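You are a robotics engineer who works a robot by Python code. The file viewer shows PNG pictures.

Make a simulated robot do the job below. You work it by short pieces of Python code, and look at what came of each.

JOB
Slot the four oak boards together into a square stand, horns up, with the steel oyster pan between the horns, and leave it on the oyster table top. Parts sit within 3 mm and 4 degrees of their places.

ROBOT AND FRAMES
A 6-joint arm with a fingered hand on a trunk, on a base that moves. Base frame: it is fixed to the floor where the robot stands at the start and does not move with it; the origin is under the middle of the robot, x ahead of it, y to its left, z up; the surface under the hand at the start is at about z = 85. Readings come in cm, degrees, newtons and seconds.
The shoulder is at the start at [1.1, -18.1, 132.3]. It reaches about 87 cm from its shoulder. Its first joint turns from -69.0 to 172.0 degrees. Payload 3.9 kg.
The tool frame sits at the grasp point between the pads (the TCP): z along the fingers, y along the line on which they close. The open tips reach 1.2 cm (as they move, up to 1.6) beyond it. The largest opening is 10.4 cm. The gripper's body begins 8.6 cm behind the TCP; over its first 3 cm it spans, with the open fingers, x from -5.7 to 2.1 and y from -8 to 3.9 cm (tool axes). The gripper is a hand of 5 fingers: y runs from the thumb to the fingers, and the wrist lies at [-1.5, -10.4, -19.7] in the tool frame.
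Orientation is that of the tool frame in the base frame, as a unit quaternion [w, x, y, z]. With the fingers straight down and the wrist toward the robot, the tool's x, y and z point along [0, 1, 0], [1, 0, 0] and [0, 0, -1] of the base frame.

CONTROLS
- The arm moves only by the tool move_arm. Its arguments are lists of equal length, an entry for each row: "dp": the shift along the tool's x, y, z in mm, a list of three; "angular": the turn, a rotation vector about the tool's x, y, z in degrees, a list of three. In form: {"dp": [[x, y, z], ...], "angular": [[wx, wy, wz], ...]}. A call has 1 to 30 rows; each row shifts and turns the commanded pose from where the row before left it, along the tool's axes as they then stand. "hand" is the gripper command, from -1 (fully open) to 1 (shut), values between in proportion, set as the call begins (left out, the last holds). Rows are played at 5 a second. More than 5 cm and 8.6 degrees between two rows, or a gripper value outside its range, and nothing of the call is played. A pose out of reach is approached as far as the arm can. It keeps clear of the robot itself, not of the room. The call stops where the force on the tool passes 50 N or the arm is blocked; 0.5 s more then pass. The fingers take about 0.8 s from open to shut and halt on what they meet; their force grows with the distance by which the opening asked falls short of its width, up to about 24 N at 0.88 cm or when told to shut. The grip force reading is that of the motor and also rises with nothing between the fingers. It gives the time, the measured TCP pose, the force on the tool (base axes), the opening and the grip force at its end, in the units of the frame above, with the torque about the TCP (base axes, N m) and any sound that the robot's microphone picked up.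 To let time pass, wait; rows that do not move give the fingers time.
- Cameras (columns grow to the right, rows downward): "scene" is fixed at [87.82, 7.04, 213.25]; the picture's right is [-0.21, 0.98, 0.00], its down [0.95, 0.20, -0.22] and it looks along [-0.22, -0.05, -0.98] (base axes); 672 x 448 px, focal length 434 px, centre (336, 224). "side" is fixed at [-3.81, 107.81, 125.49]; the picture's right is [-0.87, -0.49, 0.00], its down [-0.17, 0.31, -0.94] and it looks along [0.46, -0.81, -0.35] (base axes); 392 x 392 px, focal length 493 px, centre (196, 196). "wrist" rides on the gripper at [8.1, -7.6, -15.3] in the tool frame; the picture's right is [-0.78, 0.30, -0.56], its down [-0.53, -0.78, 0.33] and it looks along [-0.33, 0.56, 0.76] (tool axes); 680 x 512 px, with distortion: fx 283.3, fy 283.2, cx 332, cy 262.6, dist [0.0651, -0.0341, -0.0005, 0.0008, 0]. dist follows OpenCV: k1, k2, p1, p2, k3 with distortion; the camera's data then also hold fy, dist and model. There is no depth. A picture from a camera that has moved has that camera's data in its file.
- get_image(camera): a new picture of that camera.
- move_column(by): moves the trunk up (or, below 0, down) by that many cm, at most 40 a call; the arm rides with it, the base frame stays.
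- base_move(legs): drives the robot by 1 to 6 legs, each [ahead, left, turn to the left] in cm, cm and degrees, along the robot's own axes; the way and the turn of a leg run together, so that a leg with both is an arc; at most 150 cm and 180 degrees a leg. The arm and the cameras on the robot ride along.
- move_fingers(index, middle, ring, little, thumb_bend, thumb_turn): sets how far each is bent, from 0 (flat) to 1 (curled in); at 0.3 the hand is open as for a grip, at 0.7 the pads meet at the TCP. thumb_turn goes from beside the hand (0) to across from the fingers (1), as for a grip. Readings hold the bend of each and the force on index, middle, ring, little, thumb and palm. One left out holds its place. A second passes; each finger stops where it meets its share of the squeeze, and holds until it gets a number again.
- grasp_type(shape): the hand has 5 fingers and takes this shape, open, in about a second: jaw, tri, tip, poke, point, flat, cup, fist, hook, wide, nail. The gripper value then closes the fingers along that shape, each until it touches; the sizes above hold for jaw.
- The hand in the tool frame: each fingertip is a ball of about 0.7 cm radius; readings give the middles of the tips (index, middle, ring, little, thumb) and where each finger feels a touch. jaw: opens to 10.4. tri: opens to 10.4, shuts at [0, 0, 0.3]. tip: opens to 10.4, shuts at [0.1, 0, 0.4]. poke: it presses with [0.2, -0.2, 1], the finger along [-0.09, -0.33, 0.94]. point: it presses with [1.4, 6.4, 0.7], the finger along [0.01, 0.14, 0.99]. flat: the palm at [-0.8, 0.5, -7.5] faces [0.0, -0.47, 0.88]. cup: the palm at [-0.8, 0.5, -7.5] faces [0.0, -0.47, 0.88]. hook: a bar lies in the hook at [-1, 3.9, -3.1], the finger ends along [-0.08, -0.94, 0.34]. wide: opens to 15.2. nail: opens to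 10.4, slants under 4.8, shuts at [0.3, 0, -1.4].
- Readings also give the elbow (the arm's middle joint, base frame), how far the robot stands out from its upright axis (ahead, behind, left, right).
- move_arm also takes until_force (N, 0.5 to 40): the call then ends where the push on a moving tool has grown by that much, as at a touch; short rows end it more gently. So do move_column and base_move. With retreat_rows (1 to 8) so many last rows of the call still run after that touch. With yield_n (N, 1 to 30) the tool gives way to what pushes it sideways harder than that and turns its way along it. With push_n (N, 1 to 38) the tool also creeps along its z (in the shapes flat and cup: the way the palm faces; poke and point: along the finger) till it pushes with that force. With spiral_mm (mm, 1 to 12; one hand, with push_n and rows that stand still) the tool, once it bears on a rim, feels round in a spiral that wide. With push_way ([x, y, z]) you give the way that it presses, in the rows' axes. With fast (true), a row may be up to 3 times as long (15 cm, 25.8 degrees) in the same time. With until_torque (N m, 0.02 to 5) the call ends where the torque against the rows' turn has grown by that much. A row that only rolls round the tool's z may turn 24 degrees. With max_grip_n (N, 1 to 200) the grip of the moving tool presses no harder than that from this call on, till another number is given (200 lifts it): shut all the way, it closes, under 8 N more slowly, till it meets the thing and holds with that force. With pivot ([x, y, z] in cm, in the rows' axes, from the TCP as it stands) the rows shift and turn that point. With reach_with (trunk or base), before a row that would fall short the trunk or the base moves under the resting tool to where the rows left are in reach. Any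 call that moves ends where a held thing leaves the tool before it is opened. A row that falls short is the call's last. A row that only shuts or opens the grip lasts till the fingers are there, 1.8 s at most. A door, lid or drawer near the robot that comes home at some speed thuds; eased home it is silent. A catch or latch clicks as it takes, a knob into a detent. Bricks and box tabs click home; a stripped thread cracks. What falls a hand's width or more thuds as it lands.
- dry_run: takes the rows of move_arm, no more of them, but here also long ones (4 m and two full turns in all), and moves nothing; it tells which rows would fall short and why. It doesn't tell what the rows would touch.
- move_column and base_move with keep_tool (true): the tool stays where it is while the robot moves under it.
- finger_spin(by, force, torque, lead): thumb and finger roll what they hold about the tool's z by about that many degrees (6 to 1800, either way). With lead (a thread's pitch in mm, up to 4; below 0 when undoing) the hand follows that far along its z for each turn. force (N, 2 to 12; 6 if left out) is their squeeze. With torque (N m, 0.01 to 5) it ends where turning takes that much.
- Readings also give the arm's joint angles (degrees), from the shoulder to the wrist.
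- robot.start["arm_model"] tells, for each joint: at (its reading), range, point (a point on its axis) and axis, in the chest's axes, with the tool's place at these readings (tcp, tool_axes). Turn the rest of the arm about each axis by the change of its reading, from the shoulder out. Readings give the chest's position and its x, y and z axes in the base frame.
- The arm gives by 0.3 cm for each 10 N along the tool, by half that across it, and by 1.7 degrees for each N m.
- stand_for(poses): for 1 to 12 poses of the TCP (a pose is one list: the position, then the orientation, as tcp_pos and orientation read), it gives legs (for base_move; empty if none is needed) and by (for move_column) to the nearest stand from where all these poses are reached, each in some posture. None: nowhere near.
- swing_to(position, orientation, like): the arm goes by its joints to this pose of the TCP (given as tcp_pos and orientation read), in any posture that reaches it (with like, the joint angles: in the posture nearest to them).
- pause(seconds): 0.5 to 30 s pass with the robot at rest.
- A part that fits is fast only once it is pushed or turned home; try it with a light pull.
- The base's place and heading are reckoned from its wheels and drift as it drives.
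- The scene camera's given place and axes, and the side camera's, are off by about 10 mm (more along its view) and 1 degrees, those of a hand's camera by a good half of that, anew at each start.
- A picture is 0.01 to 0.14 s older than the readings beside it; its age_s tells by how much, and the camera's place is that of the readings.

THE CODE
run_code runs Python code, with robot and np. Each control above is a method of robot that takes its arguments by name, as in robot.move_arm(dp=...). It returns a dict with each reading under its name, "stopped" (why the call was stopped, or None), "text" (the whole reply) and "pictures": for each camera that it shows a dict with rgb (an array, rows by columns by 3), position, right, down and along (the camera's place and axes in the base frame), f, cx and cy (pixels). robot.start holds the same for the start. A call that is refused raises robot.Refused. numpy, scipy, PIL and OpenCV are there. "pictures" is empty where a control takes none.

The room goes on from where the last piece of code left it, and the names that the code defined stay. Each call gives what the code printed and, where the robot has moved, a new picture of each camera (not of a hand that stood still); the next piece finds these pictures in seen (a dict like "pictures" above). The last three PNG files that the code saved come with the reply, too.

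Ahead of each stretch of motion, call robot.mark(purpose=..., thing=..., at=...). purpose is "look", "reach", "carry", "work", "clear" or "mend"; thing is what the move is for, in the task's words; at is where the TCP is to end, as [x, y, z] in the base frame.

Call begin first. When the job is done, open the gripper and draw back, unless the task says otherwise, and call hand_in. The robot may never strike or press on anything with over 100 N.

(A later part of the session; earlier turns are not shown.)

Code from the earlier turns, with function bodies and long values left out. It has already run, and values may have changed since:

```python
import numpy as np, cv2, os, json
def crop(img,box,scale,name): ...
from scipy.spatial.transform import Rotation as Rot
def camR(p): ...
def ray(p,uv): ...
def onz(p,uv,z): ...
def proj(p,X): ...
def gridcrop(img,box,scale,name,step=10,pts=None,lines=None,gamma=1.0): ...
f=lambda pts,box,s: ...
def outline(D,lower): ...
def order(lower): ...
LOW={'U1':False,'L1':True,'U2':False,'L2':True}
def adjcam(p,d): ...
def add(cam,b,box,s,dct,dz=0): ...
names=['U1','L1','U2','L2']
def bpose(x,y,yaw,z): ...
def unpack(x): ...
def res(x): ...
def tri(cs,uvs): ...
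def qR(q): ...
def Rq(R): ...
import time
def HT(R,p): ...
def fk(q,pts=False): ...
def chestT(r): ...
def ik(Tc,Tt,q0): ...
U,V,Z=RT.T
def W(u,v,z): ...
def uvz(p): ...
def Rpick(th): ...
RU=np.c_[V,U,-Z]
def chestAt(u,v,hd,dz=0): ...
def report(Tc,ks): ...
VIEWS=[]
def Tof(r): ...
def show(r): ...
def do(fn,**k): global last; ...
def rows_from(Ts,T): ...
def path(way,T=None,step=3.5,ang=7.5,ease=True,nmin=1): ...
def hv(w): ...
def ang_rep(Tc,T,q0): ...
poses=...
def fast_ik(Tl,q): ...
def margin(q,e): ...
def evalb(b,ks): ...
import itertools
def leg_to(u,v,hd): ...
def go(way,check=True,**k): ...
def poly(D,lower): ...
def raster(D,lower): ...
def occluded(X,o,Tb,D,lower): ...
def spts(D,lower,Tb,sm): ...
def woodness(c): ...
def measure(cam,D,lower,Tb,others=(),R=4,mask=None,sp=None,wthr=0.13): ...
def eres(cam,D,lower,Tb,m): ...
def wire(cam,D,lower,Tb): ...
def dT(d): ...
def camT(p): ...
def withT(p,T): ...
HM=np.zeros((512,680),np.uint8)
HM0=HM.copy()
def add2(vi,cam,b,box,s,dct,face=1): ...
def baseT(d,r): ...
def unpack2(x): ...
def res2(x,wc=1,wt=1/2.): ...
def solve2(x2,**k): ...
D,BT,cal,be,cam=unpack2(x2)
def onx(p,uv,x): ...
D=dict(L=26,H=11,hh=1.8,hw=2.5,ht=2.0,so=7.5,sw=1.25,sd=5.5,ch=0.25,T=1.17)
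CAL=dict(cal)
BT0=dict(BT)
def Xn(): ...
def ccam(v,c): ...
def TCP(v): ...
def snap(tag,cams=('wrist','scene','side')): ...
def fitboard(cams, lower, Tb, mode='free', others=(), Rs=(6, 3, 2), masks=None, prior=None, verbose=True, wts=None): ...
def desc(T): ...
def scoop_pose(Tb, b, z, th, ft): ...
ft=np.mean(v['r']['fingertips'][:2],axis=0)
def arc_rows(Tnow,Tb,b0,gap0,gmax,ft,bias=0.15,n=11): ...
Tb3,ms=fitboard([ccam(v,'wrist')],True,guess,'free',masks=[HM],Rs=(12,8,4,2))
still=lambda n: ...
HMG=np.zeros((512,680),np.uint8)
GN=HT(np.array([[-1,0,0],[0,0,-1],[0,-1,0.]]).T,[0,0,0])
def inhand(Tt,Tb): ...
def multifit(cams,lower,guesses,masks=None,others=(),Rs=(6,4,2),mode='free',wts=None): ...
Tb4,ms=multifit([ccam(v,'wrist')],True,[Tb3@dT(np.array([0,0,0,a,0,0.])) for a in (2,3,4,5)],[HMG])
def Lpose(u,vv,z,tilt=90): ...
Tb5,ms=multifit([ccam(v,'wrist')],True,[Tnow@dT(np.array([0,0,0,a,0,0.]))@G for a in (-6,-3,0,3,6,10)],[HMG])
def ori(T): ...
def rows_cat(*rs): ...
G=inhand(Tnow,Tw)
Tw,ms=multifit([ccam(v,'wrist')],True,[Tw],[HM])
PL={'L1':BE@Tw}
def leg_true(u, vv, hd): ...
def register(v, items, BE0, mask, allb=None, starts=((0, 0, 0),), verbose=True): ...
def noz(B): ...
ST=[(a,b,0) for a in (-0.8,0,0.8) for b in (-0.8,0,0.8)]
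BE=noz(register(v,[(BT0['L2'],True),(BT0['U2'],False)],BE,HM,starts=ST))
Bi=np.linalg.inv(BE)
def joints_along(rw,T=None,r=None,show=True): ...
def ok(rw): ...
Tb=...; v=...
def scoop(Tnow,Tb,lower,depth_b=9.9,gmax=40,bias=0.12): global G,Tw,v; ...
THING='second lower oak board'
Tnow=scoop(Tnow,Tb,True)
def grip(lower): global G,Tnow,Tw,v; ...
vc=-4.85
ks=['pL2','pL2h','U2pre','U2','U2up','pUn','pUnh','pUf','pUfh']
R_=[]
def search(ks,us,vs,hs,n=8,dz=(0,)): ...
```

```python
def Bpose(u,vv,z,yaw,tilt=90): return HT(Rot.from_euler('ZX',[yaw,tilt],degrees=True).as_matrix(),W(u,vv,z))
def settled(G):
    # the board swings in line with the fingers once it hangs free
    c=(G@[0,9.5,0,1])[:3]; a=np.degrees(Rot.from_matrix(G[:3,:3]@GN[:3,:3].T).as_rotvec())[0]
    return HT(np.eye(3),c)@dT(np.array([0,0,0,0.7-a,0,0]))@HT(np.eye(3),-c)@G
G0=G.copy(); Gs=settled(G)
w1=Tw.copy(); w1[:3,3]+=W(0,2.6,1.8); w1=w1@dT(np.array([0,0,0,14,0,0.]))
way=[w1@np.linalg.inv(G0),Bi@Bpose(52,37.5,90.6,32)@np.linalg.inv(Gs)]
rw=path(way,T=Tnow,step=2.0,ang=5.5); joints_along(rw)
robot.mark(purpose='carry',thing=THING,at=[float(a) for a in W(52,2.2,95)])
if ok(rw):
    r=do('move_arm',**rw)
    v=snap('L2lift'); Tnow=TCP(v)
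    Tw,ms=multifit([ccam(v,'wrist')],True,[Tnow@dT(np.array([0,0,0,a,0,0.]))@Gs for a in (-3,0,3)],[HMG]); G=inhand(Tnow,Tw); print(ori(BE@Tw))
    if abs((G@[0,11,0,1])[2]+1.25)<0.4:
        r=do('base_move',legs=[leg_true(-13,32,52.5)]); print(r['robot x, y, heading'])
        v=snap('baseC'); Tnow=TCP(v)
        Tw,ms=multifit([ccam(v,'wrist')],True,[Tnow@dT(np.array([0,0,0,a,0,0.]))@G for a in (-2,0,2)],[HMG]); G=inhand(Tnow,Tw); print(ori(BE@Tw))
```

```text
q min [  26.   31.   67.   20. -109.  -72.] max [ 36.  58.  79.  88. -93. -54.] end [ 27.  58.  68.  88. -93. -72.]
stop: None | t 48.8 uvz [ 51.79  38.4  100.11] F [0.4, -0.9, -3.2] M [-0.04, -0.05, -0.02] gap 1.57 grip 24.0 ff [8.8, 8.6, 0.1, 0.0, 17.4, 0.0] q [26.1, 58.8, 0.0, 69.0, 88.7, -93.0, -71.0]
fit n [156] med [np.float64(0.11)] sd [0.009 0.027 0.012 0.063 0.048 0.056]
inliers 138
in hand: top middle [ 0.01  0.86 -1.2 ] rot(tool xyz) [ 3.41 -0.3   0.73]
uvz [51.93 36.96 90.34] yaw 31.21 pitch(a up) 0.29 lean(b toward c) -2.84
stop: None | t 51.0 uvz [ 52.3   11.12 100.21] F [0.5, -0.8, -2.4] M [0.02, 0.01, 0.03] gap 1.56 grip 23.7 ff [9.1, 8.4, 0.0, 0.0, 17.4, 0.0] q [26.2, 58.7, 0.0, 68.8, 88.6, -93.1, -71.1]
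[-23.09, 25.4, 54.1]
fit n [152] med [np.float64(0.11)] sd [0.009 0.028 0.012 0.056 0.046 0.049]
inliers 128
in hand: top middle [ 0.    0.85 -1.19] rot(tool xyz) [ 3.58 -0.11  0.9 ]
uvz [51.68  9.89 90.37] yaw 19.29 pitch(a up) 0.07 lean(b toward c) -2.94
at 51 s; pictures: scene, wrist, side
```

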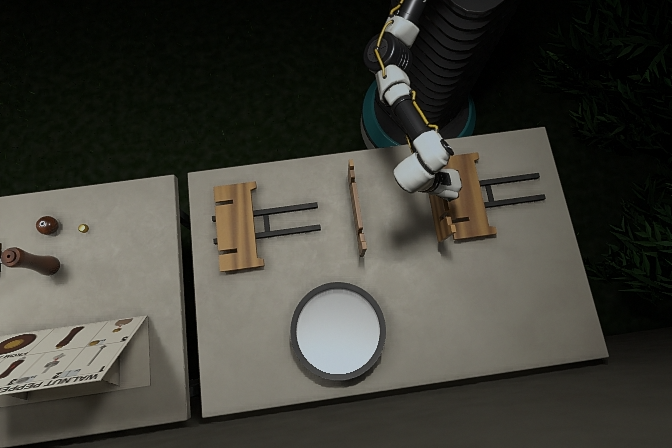

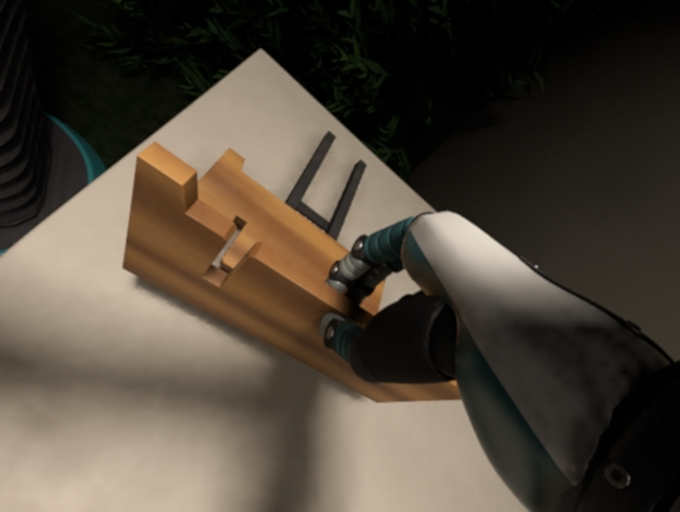

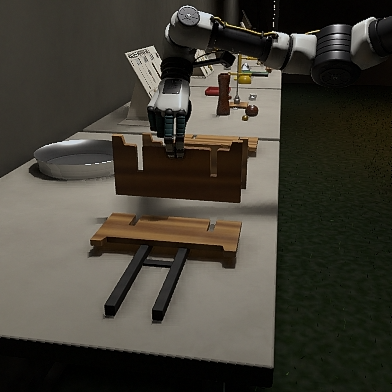

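```python
print([(i,a['tag']) for i,a in enumerate(VIEWS)])
# general bundle
from scipy.sparse import lil_matrix
def bundle(objs,uses,bases,cal0,ZT0,touch=(),iters=2,Rw=2.5):
    # objs: name->dict(T,lower,kind flat/stand/free); uses: list of (view idx, cam, [objs]); bases: view idx -> key ; BEs: key->T
    names_=list(objs); ix={}; n=0
    def al(k,m):
        nonlocal n; ix[k]=slice(n,n+m); n+=m
    al('ZT',1); al('gap',1)
    for c in cal0: al(c,6)
    for k in BEs: al(('b',k),3)
    for k in names_: al(k,6 if objs[k]['kind']=='free' else 3)
    wv=sorted({vi for vi,c,_ in uses if c=='wrist'})
    for vi in wv: al(('v',vi),6)
    x=np.zeros(n)
    def getcal(x,c): return cal0[c]@dT(x[ix[c]])
    def getB(x,k): return BEs[k] if k==0 else baseT(x[ix['b',k]],{'robot x, y, heading':[0,20,0]})@BEs[k]
    def getobj(x,k):
        o=objs[k]; d=x[ix[k]]; T=o['T']
        if o['kind']=='free': return T@dT(d)
        yaw=np.degrees(np.arctan2(T[1,0],T[0,0]))+d[2]; zt=ZT0+x[0]
        return HT(Rot.from_euler('ZX',[yaw,0 if o['kind']=='flat' else 90],degrees=True).as_matrix(),[T[0,3]+d[0],T[1,3]+d[1],zt+(2.4+x[1] if o['kind']=='flat' else 0)])
    def getcam(x,vi,c):
        p=VIEWS[vi][c]; T=camT(p)
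        if c=='wrist': T=getB(x,bases[vi])@T@dT(x[ix['v',vi]])
        return withT(p,T@getcal(x,c))
    for it in range(iters):
        M=[]
        for vi,c,ks_ in uses:
            cm=getcam(x,vi,c)
            for k in ks_:
                mk=None if c!='wrist' else (HM0 if VIEWS[vi]['r']['finger_gap']>6 else HM if VIEWS[vi]['r']['finger_gap']>2.5 else HMG)
                m=measure(cm,D,objs[k]['lower'],getobj(x,k),[(getobj(x,j),objs[j]['lower']) for j in ks_ if j!=k],R=(Rw+2*(it==0)) if c=='wrist' else 1.5,mask=mk)
                if len(m)>8: M.append((vi,c,k,m))
        blocks=[]
        for vi,c,k,m in M:
            dep=['ZT','gap',c,k]+([('v',vi),('b',bases[vi])] if c=='wrist' else [])
            blocks.append((dep,lambda x,vi=vi,c=c,k=k,m=m:eres(getcam(x,vi,c),D,objs[k]['lower'],getobj(x,k),m)/0.5))
        for vi in wv: blocks.append(([('v',vi)],lambda x,vi=vi:x[ix['v',vi]]/np.array([.07,.07,.07,.1,.1,.1])))
        for c in cal0: blocks.append(([c],lambda x,c=c:np.r_[getcal(x,c)[:3,3],np.degrees(Rot.from_matrix(getcal(x,c)[:3,:3]).as_rotvec())]/(0.55 if c=='wrist' else 1)))
        for k in BEs: blocks.append(([('b',k)],lambda x,k=k:x[ix['b',k]]/2))
        blocks.append((['ZT','gap'],lambda x:np.array([(ZT0+x[0]-85.05)/0.08,x[1]/0.15])))
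        for vi,k,pt,cc in touch:
            blocks.append(([k,('v',vi),('b',bases[vi])],lambda x,vi=vi,k=k,pt=pt,cc=cc:np.array([((np.linalg.inv(getobj(x,k))@getB(x,bases[vi])@camT(VIEWS[vi]['wrist'])@dT(x[ix['v',vi]])@np.linalg.inv(Xn())@np.r_[pt,1])[2]-cc)/0.08])))
        for gn in range(5):
            H=np.eye(n)*1e-3; g=np.zeros(n); tot=[]
            for dep,fn in blocks:
                r0=fn(x); cols=np.concatenate([np.arange(n)[ix[d]] for d in dep]); J=np.zeros((len(r0),len(cols)))
                for j,cj in enumerate(cols):
                    xx=x.copy(); xx[cj]+=1e-3; J[:,j]=(fn(xx)-r0)/1e-3
                w=1/(1+r0**2) if len(r0)>6 else np.ones(len(r0))
                H[np.ix_(cols,cols)]+=J.T@(J*w[:,None]); g[cols]+=J.T@(w*r0)
            x=x-np.linalg.solve(H,g)
    sd=np.sqrt(np.diag(np.linalg.inv(H)))
    print('ZT',round(ZT0+x[0],2),'gap',round(1.8+x[1],2))
    for c in cal0: T=getcal(x,c); print(c,T[:3,3].round(2),np.degrees(Rot.from_matrix(T[:3,:3]).as_rotvec()).round(2),sd[ix[c]].round(2))
    print('view noise',np.array([x[ix['v',vi]] for vi in wv]).std(0).round(3))
    print([(vi,c[:2],k,len(m),float(np.median(np.abs(eres(getcam(x,vi,c),D,objs[k]['lower'],getobj(x,k),m))).round(2))) for vi,c,k,m in M])
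    return {k:getobj(x,k) for k in names_},{c:getcal(x,c) for c in cal0},{k:getB(x,k) for k in BEs},ZT0+x[0]
BE=noz(register(v,[(BT0['U2'],False)],BE,HMG,allb=[(BT0['U2'],False),(BE@Tw,True)],starts=ST)); Bi=np.linalg.inv(BE)
print('wrist',ori(BE@Tw))
Tf,ms=multifit([ccam(v,'scene'),ccam(v,'side')],True,[BE@Tw],others=[(BT0['U2'],False),(PL['L1'],True)]); print('fixed',ori(Tf))
```

```text
[(0, 'start'), (1, 'tri'), (2, 'baseA'), (3, 'L1pre'), (4, 'L1touch'), (5, 'L1under'), (6, 'L1tilt'), (7, 'L1grip'), (8, 'L1hover'), (9, 'L1down'), (10, 'L1ease'), (11, 'L1free'), (12, 'baseB'), (13, 'L2touch'), (14, 'tilt'), (15, 'grip'), (16, 'L2lift'), (17, 'baseC')]
register inliers 82 of 103 med 0.12 shift [ 0.03  0.45 -0.18] yaw -1.89 z -0.18
wrist uvz [51.68 10.36 90.37] yaw 19.48 pitch(a up) 0.07 lean(b toward c) -2.94
fit n [62, 173] med [np.float64(0.13), np.float64(0.11)] sd [0.018 0.016 0.031 0.179 0.181 0.093]
inliers 219
fixed uvz [51.73 10.26 90.4 ] yaw 19.56 pitch(a up) 0.08 lean(b toward c) -3.57
at 51 s; pictures: none, as the robot has not moved
```

```python
BE_A=baseT(be[1],VIEWS[3]['r'])
BE_B=noz(register(VIEWS[12],[(BT0['L2'],True),(BT0['U2'],False)],BE,HM,starts=ST))
BEs={0:np.eye(4),'A':BE_A,'B':BE_B,'C':BE}
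bases={i:(0 if i<2 else 'A' if i<12 else 'B' if i<17 else 'C') for i in range(len(VIEWS))}
objs={k:dict(T=BT0[k],lower=LOW[k],kind='flat') for k in names}
objs['L1s']=dict(T=Bpose(52.05,-12.4,85.1,19.75),lower=True,kind='stand')
objs['h8']=dict(T=BE_A@Tb5,lower=True,kind='free')
objs['h7']=dict(T=BE_A@Tb4,lower=True,kind='free')
objs['h6']=dict(T=BE_A@Tb3,lower=True,kind='free')
objs['h17']=dict(T=BE@Tw,lower=True,kind='free')
uses=[(0,'wrist',['U1','L1']),(0,'scene',names),(0,'side',names),(2,'wrist',names),(3,'wrist',['U1','L1']),(4,'wrist',['U1','L1']),(6,'wrist',['U1','h6']),(7,'wrist',['U1','h7']),
 (8,'wrist',['h8','U2','L2']),(8,'side',['h8','U2','L2']),(10,'wrist',['L1s','U2','L2']),(11,'wrist',['L1s','U2','L2']),(11,'side',['L1s','U2','L2']),(12,'scene',['L1s','U1','U2','L2']),(12,'wrist',['U2','L2']),(13,'wrist',['U2','L2']),
 (17,'wrist',['h17','U2']),(17,'scene',['h17','L1s','U1','U2']),(17,'side',['h17','L1s','U2'])]
touch=[(6,'h6',[0,1.82,0.3],-0.6),(7,'h7',[0,0.69,0.12],0),(8,'h8',[0,0.59,0.15],0),(10,'L1s',[0.4,0.53,0.25],0)]
t0=time.time(); O,CAL2,BEs2,ZT2=bundle(objs,uses,bases,CAL,85.05,touch); print(time.time()-t0)
for k in O: print(k,ori(O[k]) if objs[k]['kind']!='flat' else desc(O[k]))
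```

```text
register inliers 341 of 376 med 0.14 shift [ 0.09 -0.43 -0.06] yaw -2.07 z -0.06
ZT 85.01 gap 1.8
scene [-0.26  0.53  0.07] [ 1.11  0.23 -0.06] [0.2  0.28 0.08 0.12 0.06 0.12]
side [ 0.21 -0.59 -0.8 ] [ 0.07  0.46 -0.27] [0.32 0.07 0.11 0.01 0.12 0.05]
wrist [-0.02 -0.43  0.26] [ 0.03  0.06 -0.05] [0.06 0.05 0.05 0.05 0.03 0.07]
view noise [0.065 0.052 0.057 0.067 0.045 0.035]
[(0, 'wr', 'U1', 269, 0.1), (0, 'wr', 'L1', 286, 0.18), (0, 'sc', 'U1', 119, 0.09), (0, 'sc', 'L1', 95, 0.08), (0, 'sc', 'U2', 114, 0.07), (0, 'sc', 'L2', 106, 0.07), (0, 'si', 'U1', 134, 0.2), (0, 'si', 'L1', 144, 0.23), (0, 'si', 'U2', 230, 0.17), (0, 'si', 'L2', 284, 0.11), (2, 'wr', 'U1', 15, 0.13), (2, 'wr', 'L1', 100, 0.18), (2, 'wr', 'U2', 204, 0.09), (2, 'wr', 'L2', 120, 0.17), (3, 'wr', 'U1', 208, 0.28), (3, 'wr', 'L1', 240, 0.14), (4, 'wr', 'U1', 108, 0.41), (4, 'wr', 'L1', 241, 0.12), (6, 'wr', 'U1', 345, 0.17), (6, 'wr', 'h6', 164, 0.19), (7, 'wr', 'U1', 357, 0.17), (7, 'wr', 'h7', 175, 0.17), (8, 'wr', 'h8', 179, 0.15), (8, 'wr', 'U2', 273, 0.24), (8, 'wr', 'L2', 216, 0.19), (8, 'si', 'h8', 140, 0.12), (8, 'si', 'U2', 238, 0.18), (8, 'si', 'L2', 280, 0.11), (10, 'wr', 'L1s', 182, 0.13), (10, 'wr', 'U2', 293, 0.23), (10, 'wr', 'L2', 219, 0.24), (11, 'wr', 'L1s', 115, 0.19), (11, 'wr', 'U2', 274, 0.23), (11, 'wr', 'L2', 148, 0.2), (11, 'si', 'L1s', 134, 0.1), (11, 'si', 'U2', 237, 0.16), (11, 'si', 'L2', 281, 0.1), (12, 'sc', 'L1s', 49, 0.16), (12, 'sc', 'U1', 119, 0.09), (12, 'sc', 'U2', 114, 0.08), (12, 'sc', 'L2', 106, 0.07), (12, 'wr', 'U2', 114, 0.11), (12, 'wr', 'L2', 255, 0.12), (13, 'wr', 'U2', 59, 0.06), (13, 'wr', 'L2', 236, 0.11), (17, 'wr', 'h17', 152, 0.14), (17, 'wr', 'U2', 98, 0.13), (17, 'sc', 'h17', 62, 0.11), (17, 'sc', 'L1s', 44, 0.14), (17, 'sc', 'U1', 119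, 0.09), (17, 'sc', 'U2', 77, 0.09), (17, 'si', 'h17', 173, 0.13), (17, 'si', 'L1s', 56, 0.1), (17, 'si', 'U2', 234, 0.15)]
31.96685266494751
U1 uvz [ 51.25 -53.98  87.41] rot [0.   0.   0.14]
L1 uvz [ 51.22 -37.96  87.41] rot [0.   0.   0.15]
U2 uvz [51.12 15.14 87.41] rot [0.   0.   0.12]
L2 uvz [51.1  31.15 87.41] rot [0.   0.   0.17]
L1s uvz [ 52.11 -12.46  85.01] yaw 19.63 pitch(a up) 0.00 lean(b toward c) -0.00
h8 uvz [ 51.93 -12.07  86.48] yaw 18.78 pitch(a up) -0.76 lean(b toward c) 3.99
h7 uvz [ 51.3  -39.28  87.23] yaw 19.69 pitch(a up) -0.01 lean(b toward c) -49.67
h6 uvz [ 51.38 -39.16  87.2 ] yaw 20.32 pitch(a up) 0.11 lean(b toward c) -52.37
h17 uvz [51.85 10.1  90.16] yaw 19.47 pitch(a up) 0.08 lean(b toward c) -3.26
at 51 s; pictures: none, as the robot has not moved
```

```python
CAL=CAL2; ZT=ZT2; BE=BEs2['C']; Bi=np.linalg.inv(BE)
for k in names: BT0[k]=O[k]
PL['L1']=O['L1s']
TL2=PL['L1']@HT(np.eye(3),[0,0,-15.0])
Tw,ms=fitboard([ccam(v,'wrist')],True,Bi@O['h17'],masks=[HMG],Rs=(3,2)); G=inhand(Tnow,Tw); print(ori(BE@Tw))
def upz(T,z): T=T.copy(); T[2,3]+=z; return T
# start from the fitted true pose of the board, so that reading noise drops out
Tstart=Bi@O['h17']@np.linalg.inv(G)
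mid=upz(TL2,2.8); mid[:3,3]+=V*1.2
way=[Bi@mid@np.linalg.inv(G),Bi@upz(TL2,0.9)@np.linalg.inv(G)]
rw=path(way,T=Tstart,step=1.8,ang=3); joints_along(rw)
if ok(rw):
    r=do('move_arm',**rw)
    v=snap('L2hover'); Tnow=TCP(v)
    Tw,ms=multifit([ccam(v,'wrist')],True,[Tnow@dT(np.array([0,0,0,a,0,0.]))@G for a in (-2,0,2)],[HMG],others=[(Bi@BT0['U2'],False)]); G=inhand(Tnow,Tw)
    def rel(T,Tt):
        d=np.linalg.inv(Tt)@T; return 'off (a,up,c) %s rot %s top c %.2f'%(d[:3,3].round(2),np.degrees(Rot.from_matrix(d[:3,:3]).as_rotvec()).round(2),(d@[0,11,0,1])[2])
    print('wrist',rel(BE@Tw,TL2))
    B2=register(v,[(BT0['U2'],False)],BE,HMG,allb=[(BT0['U2'],False),(BE@Tw,True)]); print('wrist reg',rel(B2@Tw,TL2))
    Tf,ms=multifit([ccam(v,'scene'),ccam(v,'side')],True,[BE@Tw],others=[(BT0['U2'],False),(PL['L1'],True)]); print('fixed',rel(Tf,TL2))
    gridcrop(v['scene']['rgb'],(330,140,450,275),8,'a.png',10,lines=wire(ccam(v,'scene'),D,True,Tf)[:119]+wire(ccam(v,'scene'),D,True,PL['L1'])[:119])
```

```text
fit n [151] med [np.float64(0.11)] sd [0.009 0.027 0.012 0.055 0.046 0.049]
in hand: top middle [-0.02  1.05 -0.95] rot(tool xyz) [ 3.71 -0.13  0.9 ]
uvz [51.87 10.18 90.14] yaw 19.45 pitch(a up) 0.09 lean(b toward c) -3.07
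q min [ 26.  56.  35.  79. -99. -97.] max [ 41.  60.  68.  90. -93. -72.] end [ 41.  56.  35.  79. -99. -97.]
stop: None | t 53.1 uvz [53.08  3.18 95.69] F [0.1, 0.4, -2.6] M [-0.04, -0.01, 0.02] gap 1.53 grip 23.6 ff [9.1, 8.4, 0.1, 0.0, 17.5, 0.1] q [43.3, 55.6, 0.0, 33.3, 77.1, -98.9, -98.0]
fit n [168] med [np.float64(0.13)] sd [0.01  0.037 0.015 0.084 0.049 0.061]
inliers 143
in hand: top middle [ 0.01  1.12 -0.84] rot(tool xyz) [ 4.31 -0.16  0.99]
wrist off (a,up,c) [0.14 0.64 0.01] rot [-0.64 -0.23  0.1 ] top c -0.11
register inliers 206 of 217 med 0.16 shift [ 0.06 -0.03  0.02] yaw -1.79 z 0.02
wrist reg off (a,up,c) [0.18 0.66 0.03] rot [-0.64 -0.1   0.1 ] top c -0.10
fit n [54, 154] med [np.float64(0.3), np.float64(0.12)] sd [0.021 0.02  0.043 0.233 0.241 0.114]
inliers 187
fixed off (a,up,c) [0.21 0.85 0.12] rot [-1.02 -0.09 -0.02] top c -0.07
at 53 s; pictures: scene, wrist, side, a.png
```

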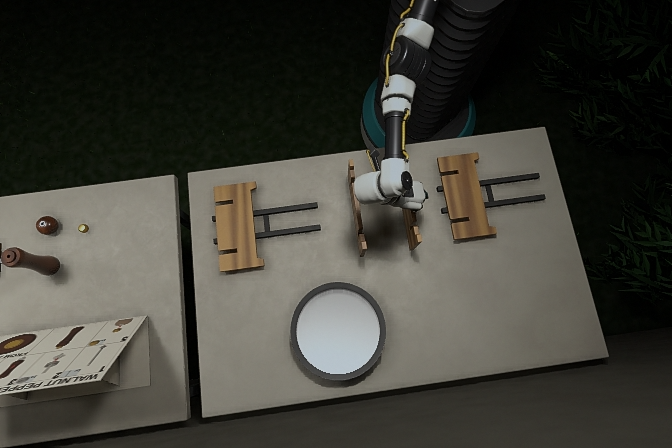

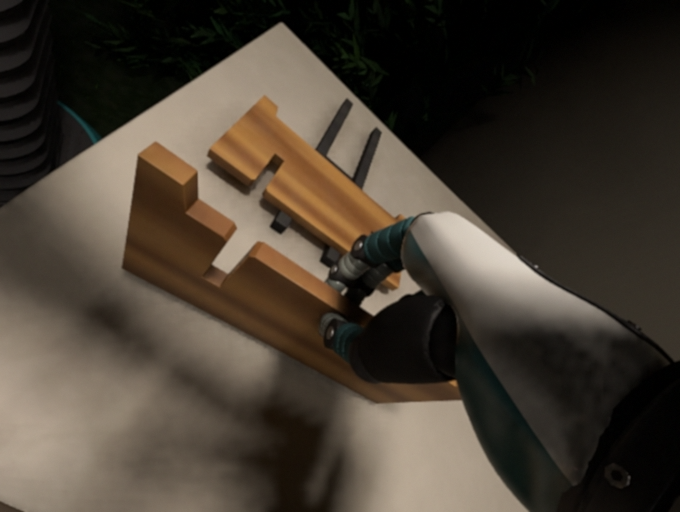

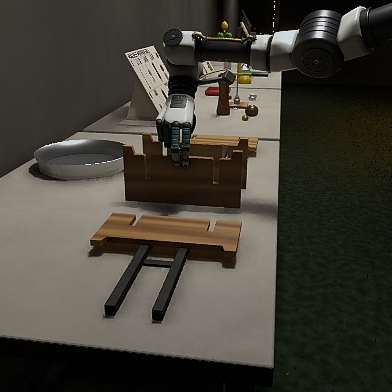

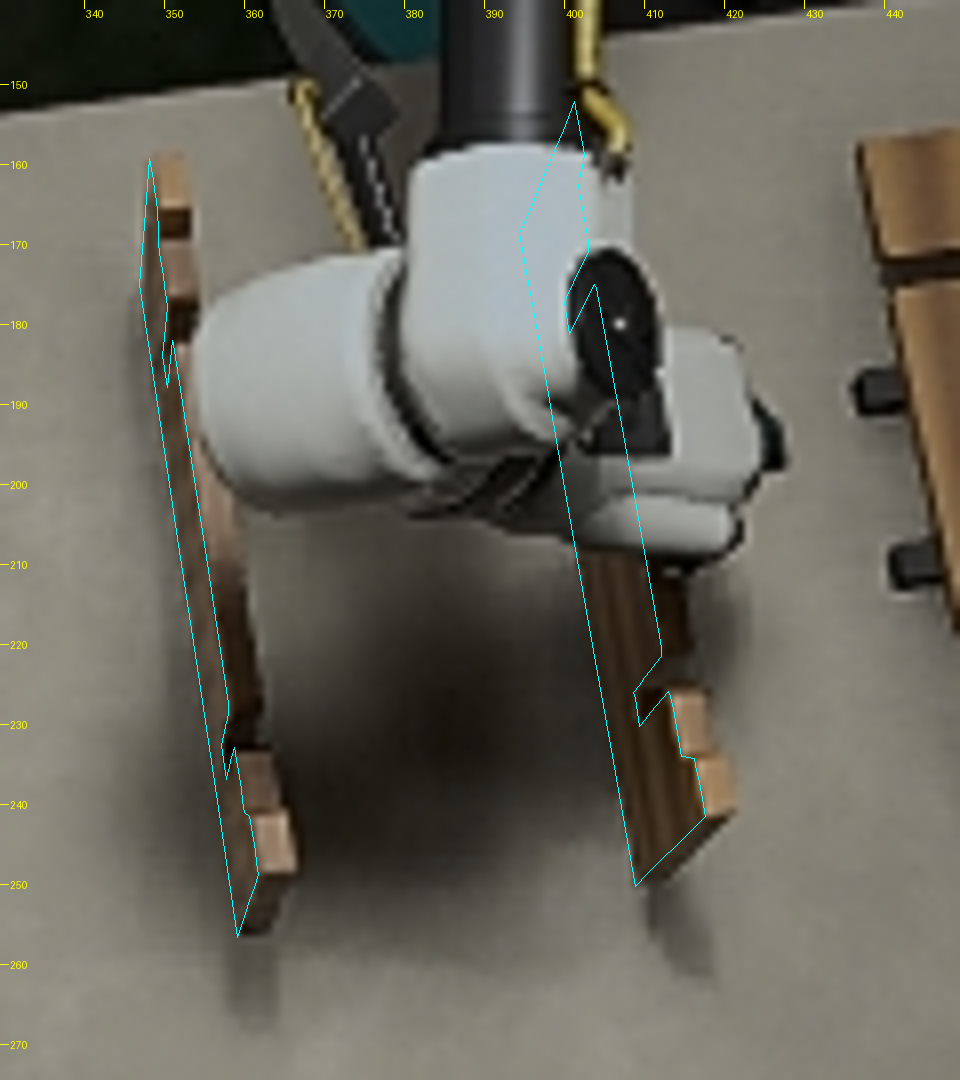

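```python
cur=TL2@dT(np.array([0.19,0.72,0.05,-0.7,-0.1,0.05])); Gi=np.linalg.inv(G)
A=Bi@upz(TL2,0.35)@Gi; A2=Bi@upz(TL2,-0.45)@Gi
rw=rows_cat(path([A],T=Bi@cur@Gi,step=0.2,ang=0.5),path([A2],T=A,step=0.1,ease=False))
r=do('move_arm',**rw,until_force=2.5)
def look_held(tag,lower,Tt,others,reg,dirs=(-2,0,2)):
    global v,Tnow,Tw,G,Tf,B2
    v=snap(tag); Tnow=TCP(v)
    Tw,ms=multifit([ccam(v,'wrist')],lower,[Tnow@dT(np.array([0,0,0,a,0,0.]))@G for a in dirs],[HMG],others=[(Bi@T,l) for T,l in others]); G=inhand(Tnow,Tw)
    B2=register(v,reg,BE,HMG,allb=others+[(BE@Tw,lower)]); print('wrist reg',rel(B2@Tw,Tt))
    Tf,ms=multifit([ccam(v,'scene'),ccam(v,'side')],lower,[B2@Tw],others=others); print('fixed',rel(Tf,Tt))
oth=[(BT0['U2'],False),(PL['L1'],True)]
look_held('L2down',True,TL2,oth,oth[:1])
```

```text
stop: stopped in row 13: the force on the tool changed by as much as was asked; the commanded pose now lies on the row's line, as far along as the tool got | t 56.5 uvz [52.72  3.22 95.03] F [-0.1, 0.7, -1.9] M [-0.01, 0.0, 0.02] gap 1.53 grip 23.8 ff [9.0, 8.3, 0.0, 0.0, 17.2, 0.0] q [51.5, 53.7, 0.0, 21.4, 70.1, -98.9, -105.4]
fit n [167] med [np.float64(0.1)] sd [0.009 0.028 0.012 0.06  0.046 0.05 ]
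inliers 140
in hand: top middle [-0.    1.09 -0.85] rot(tool xyz) [ 4.34 -0.22  0.87]
register inliers 197 of 211 med 0.13 shift [ 0.14  0.03 -0.02] yaw -1.86 z -0.02
wrist reg off (a,up,c) [-0.24 -0.09 -0.12] rot [ 0.41  0.59 -0.09] top c -0.04
fit n [56, 158] med [np.float64(0.19), np.float64(0.11)] sd [0.018 0.017 0.035 0.204 0.187 0.098]
inliers 191
fixed off (a,up,c) [-0.23  0.    0.01] rot [-0.03  0.54 -0.05] top c 0.00
at 56 s; pictures: scene, wrist, side
```

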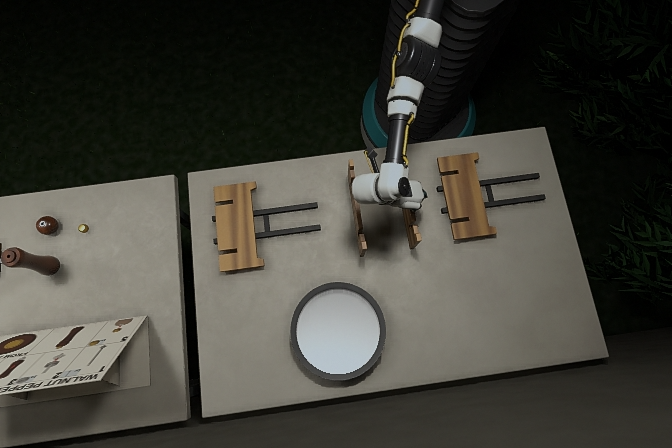

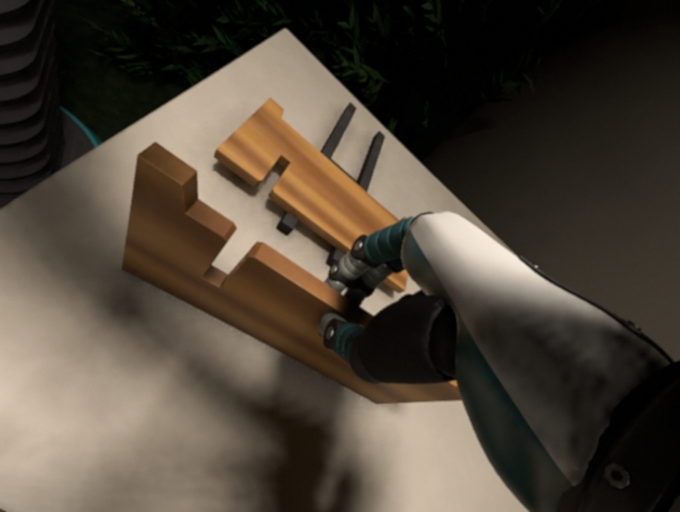

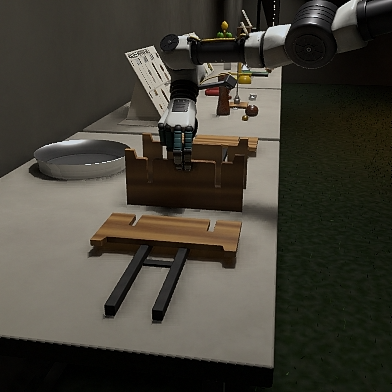

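```python
cur=TL2@dT(np.array([-0.235,0,-0.05,0.2,0.56,-0.05])); Gi=np.linalg.inv(G)
rw=path([Bi@TL2@Gi],T=Bi@cur@Gi,nmin=2); joints_along(rw)
if ok(rw):
    r=do('move_arm',**rw)
    look_held('L2down2',True,TL2,oth,oth[:1])
```

```text
q min [  51.   54.   22.   71.  -99. -105.] max [  51.   54.   22.   71.  -98. -104.] end [  51.   54.   22.   71.  -98. -104.]
stop: None | t 57.4 uvz [52.9   3.06 94.92] F [0.4, 0.3, -0.8] M [-0.02, -0.02, -0.01] gap 1.52 grip 24.1 ff [9.1, 8.2, 0.0, 0.0, 17.4, 0.0] q [51.7, 53.9, 0.0, 22.0, 70.3, -99.2, -104.4]
fit n [168] med [np.float64(0.11)] sd [0.009 0.029 0.013 0.064 0.048 0.052]
inliers 144
in hand: top middle [-0.    1.09 -0.88] rot(tool xyz) [ 4.72 -0.39  1.18]
register inliers 198 of 214 med 0.16 shift [ 0.06 -0.09  0.07] yaw -1.86 z 0.07
wrist reg off (a,up,c) [-0.04 -0.1  -0.04] rot [ 0.11 -0.21 -0.05] top c -0.02
fit n [52, 159] med [np.float64(0.24), np.float64(0.12)] sd [0.019 0.019 0.045 0.237 0.171 0.096]
inliers 190
fixed off (a,up,c) [-0.   -0.01  0.12] rot [-0.25  0.19  0.1 ] top c 0.07
at 57 s; pictures: scene, wrist, side
```

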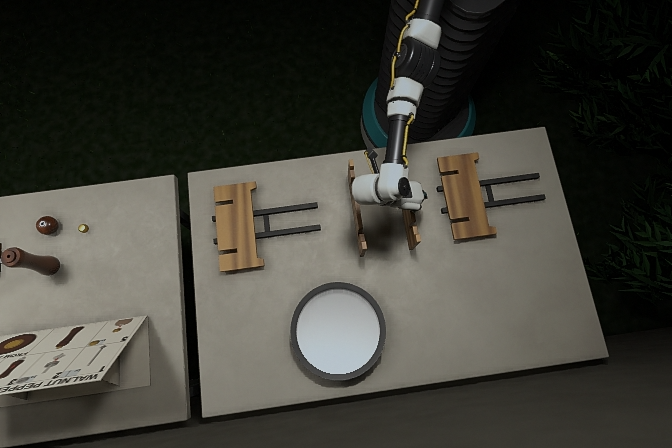

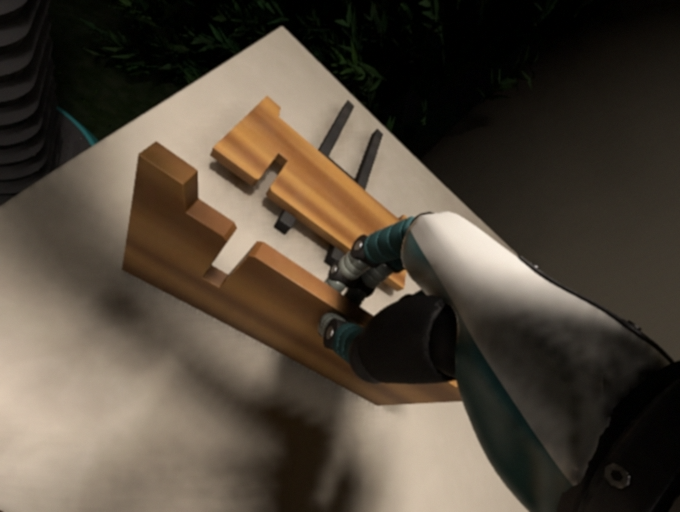

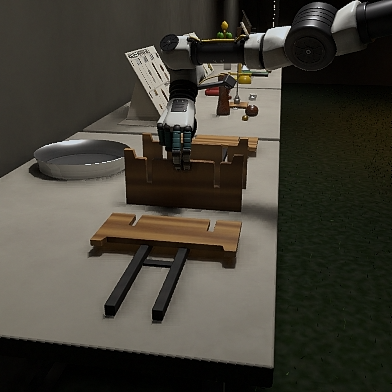

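```python
robot.mark(purpose='clear',thing=THING,at=[float(a) for a in Tnow[:3,3]+[0,0,6]])
r=do('move_arm',**still(3),max_grip_n=2); print([l for l in r['text'].split('\n') if 'touch' in l],r['fingertips'])
look_held('L2ease',True,TL2,oth,oth[:1])
```

```text
stop: None | t 58.4 uvz [52.92  3.1  94.99] F [0.9, -0.5, 0.3] M [0.0, 0.01, -0.03] gap 1.52 grip 3.4 ff [0.6, 0.7, 0.0, 0.1, 0.8, 0.0] q [51.7, 53.9, 0.0, 22.0, 70.4, -99.2, -104.4]
['touch: [[0.94, 1.43, 0.44], [-0.83, 1.41, 0.27], -, -, [0.02, 0.23, 0.31]]'] [[0.93, 2.12, 0.46], [-0.81, 2.14, 0.38], [-2.53, -0.51, -6.39], [-3.78, -0.63, -6.94], [-0.08, -0.35, 0.23]]
fit n [167] med [np.float64(0.11)] sd [0.009 0.027 0.012 0.059 0.047 0.051]
inliers 144
in hand: top middle [-0.02  0.98 -0.81] rot(tool xyz) [ 4.44 -0.3   1.19]
register inliers 201 of 214 med 0.16 shift [ 0.03  0.02 -0.03] yaw -1.84 z -0.03
wrist reg off (a,up,c) [-0.01 -0.09 -0.04] rot [ 0.43 -0.18 -0.11] top c 0.04
fit n [58, 158] med [np.float64(0.25), np.float64(0.09)] sd [0.018 0.017 0.036 0.22  0.155 0.092]
inliers 195
fixed off (a,up,c) [ 0.01 -0.01  0.11] rot [-0.23  0.11  0.07] top c 0.06
at 58 s; pictures: scene, wrist, side
```

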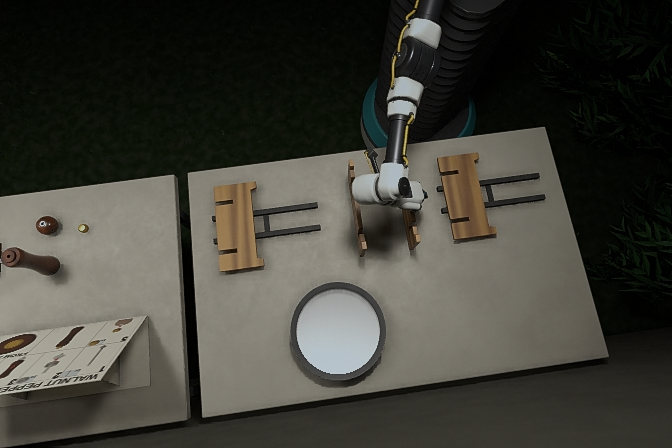

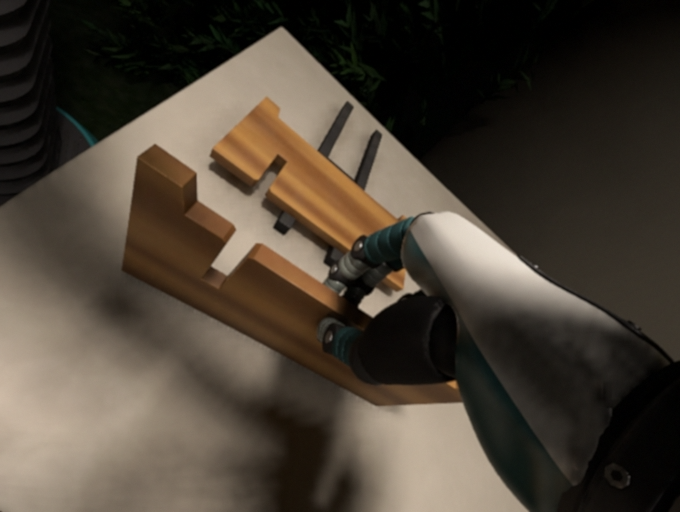

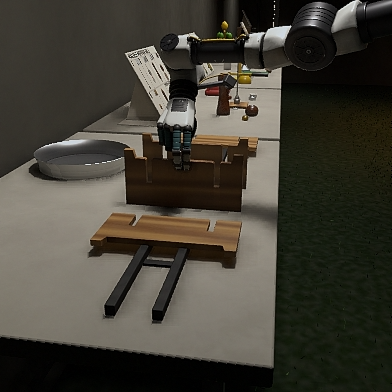

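```python
PL['L2']=TL2@dT(np.array([0,0,0.03,0,-0.05,0]))
gridcrop(VIEWS[12]['wrist']['rgb'],(100,370,240,510),7,'a.png',10,gamma=0.5)
gridcrop(VIEWS[17]['wrist']['rgb'],(270,120,380,250),8,'b.png',10,gamma=0.5)
gridcrop(VIEWS[-1]['side']['rgb'],(95,230,200,330),10,'c.png',10,gamma=0.5)
```

```text
at 58 s; pictures: a.png, b.png, c.png
```

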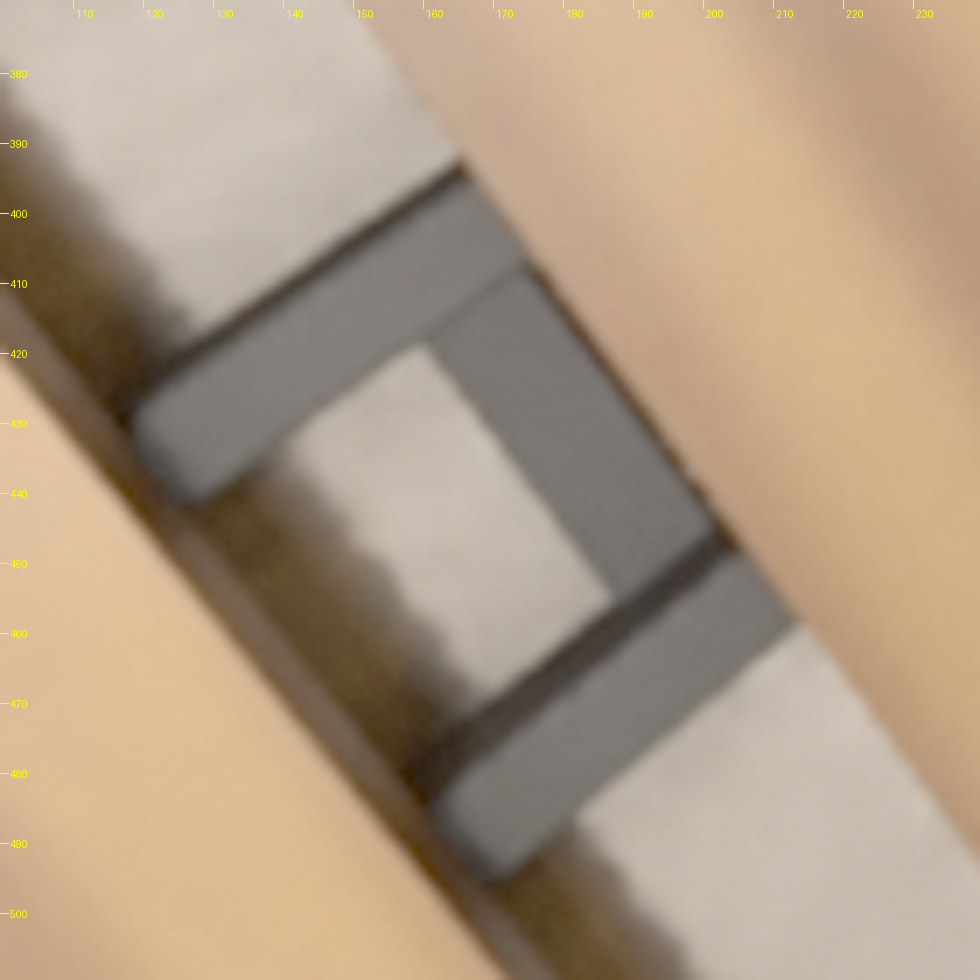

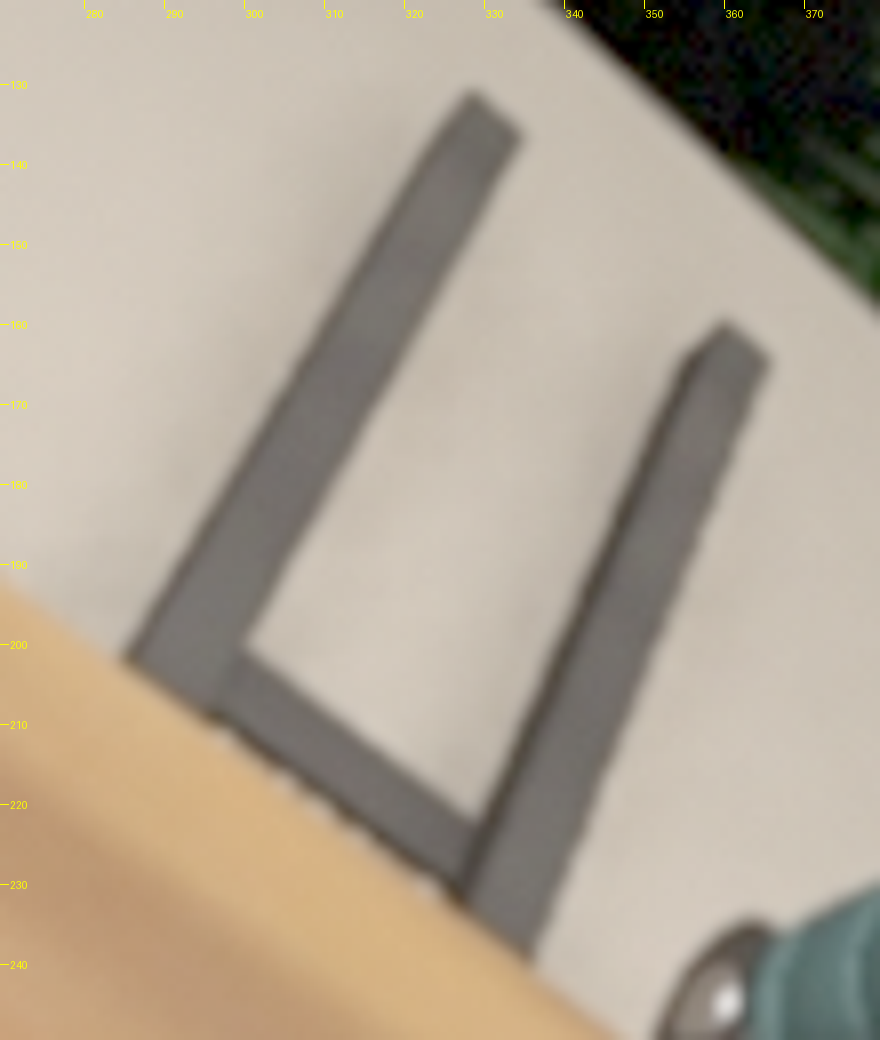

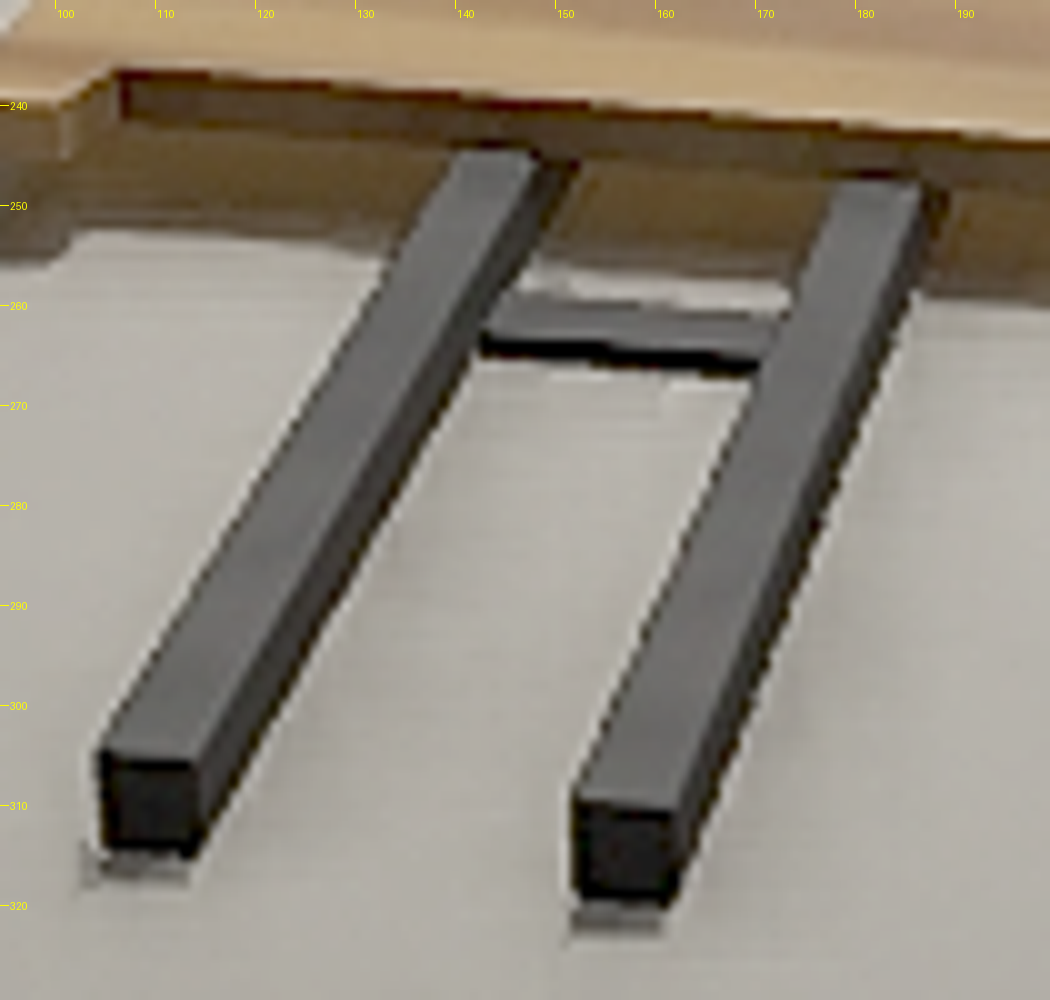

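```python
def tcam(v,c,B=None): 
    p=ccam(v,c); return withT(p,B@camT(p)) if B is not None else p
c12=tcam(VIEWS[12],'wrist',BEs2['B']); c17=tcam(VIEWS[17],'wrist',BEs2['C']); cs=tcam(VIEWS[-1],'side')
Ti=np.linalg.inv(BT0['U2'])
def inb(X): return (X@Ti[:3,:3].T+Ti[:3,3])[:,:2].round(2).tolist()
for z in (85.3,85.5,85.7,85.9):
    print(z,'near edge',inb(onz(c12,f([(428,345),(612,597)],(100,370),7),z)),inb(onz(c17,f([(225,708),(455,873)],(270,120),8),z)),inb(onz(cs,f([(510,291),(780,315)],(95,230),10),z)))
    print('   far edge',inb(onz(c12,f([(530,275),(712,525)],(100,370),7),z)),inb(onz(c17,f([(250,650),(478,822)],(270,120),8),z)),inb(onz(cs,f([(485,332),(758,355)],(95,230),10),z)))
print('rails',inb(onz(cs,f([(100,747),(198,760),(572,797),(672,806)],(95,230),10),86.81)),inb(onz(cs,f([(105,850),(195,855)],(95,230),10),85.01)))
print(inb(onz(c12,f([(135,410),(462,182),(205,505),(520,268),(435,800),(735,555),(505,882),(795,625)],(100,370),7),86.81)))
```

```text
85.3 near edge [[-2.2, 13.66], [2.67, 13.61]] [[-2.26, 14.12], [2.82, 14.24]] [[2.72, 13.22], [-2.14, 13.25]]
   far edge [[-2.16, 15.12], [2.78, 15.12]] [[-2.37, 15.58], [2.83, 15.6]] [[2.76, 14.75], [-2.07, 14.73]]
85.5 near edge [[-2.26, 13.72], [2.58, 13.67]] [[-2.3, 13.94], [2.75, 14.06]] [[2.61, 13.58], [-2.22, 13.62]]
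   far edge [[-2.22, 15.17], [2.69, 15.16]] [[-2.4, 15.39], [2.76, 15.41]] [[2.65, 15.11], [-2.15, 15.09]]
85.7 near edge [[-2.32, 13.77], [2.49, 13.73]] [[-2.33, 13.76], [2.68, 13.88]] [[2.51, 13.95], [-2.3, 13.98]]
   far edge [[-2.28, 15.22], [2.6, 15.21]] [[-2.44, 15.2], [2.69, 15.22]] [[2.55, 15.47], [-2.22, 15.44]]
85.9 near edge [[-2.38, 13.83], [2.41, 13.78]] [[-2.37, 13.58], [2.61, 13.7]] [[2.41, 14.31], [-2.38, 14.35]]
   far edge [[-2.34, 15.27], [2.51, 15.26]] [[-2.47, 15.01], [2.62, 15.03]] [[2.45, 15.83], [-2.3, 15.8]]
rails [[4.16, 30.42], [2.68, 30.5], [-2.79, 30.48], [-4.23, 30.45]] [[4.23, 30.33], [2.91, 30.23]]
[[-4.29, 11.19], [-4.31, 15.49], [-2.66, 11.15], [-2.79, 15.44], [2.72, 11.11], [2.7, 15.49], [4.34, 11.15], [4.17, 15.58]]
at 58 s; pictures: none, as the robot has not moved
```

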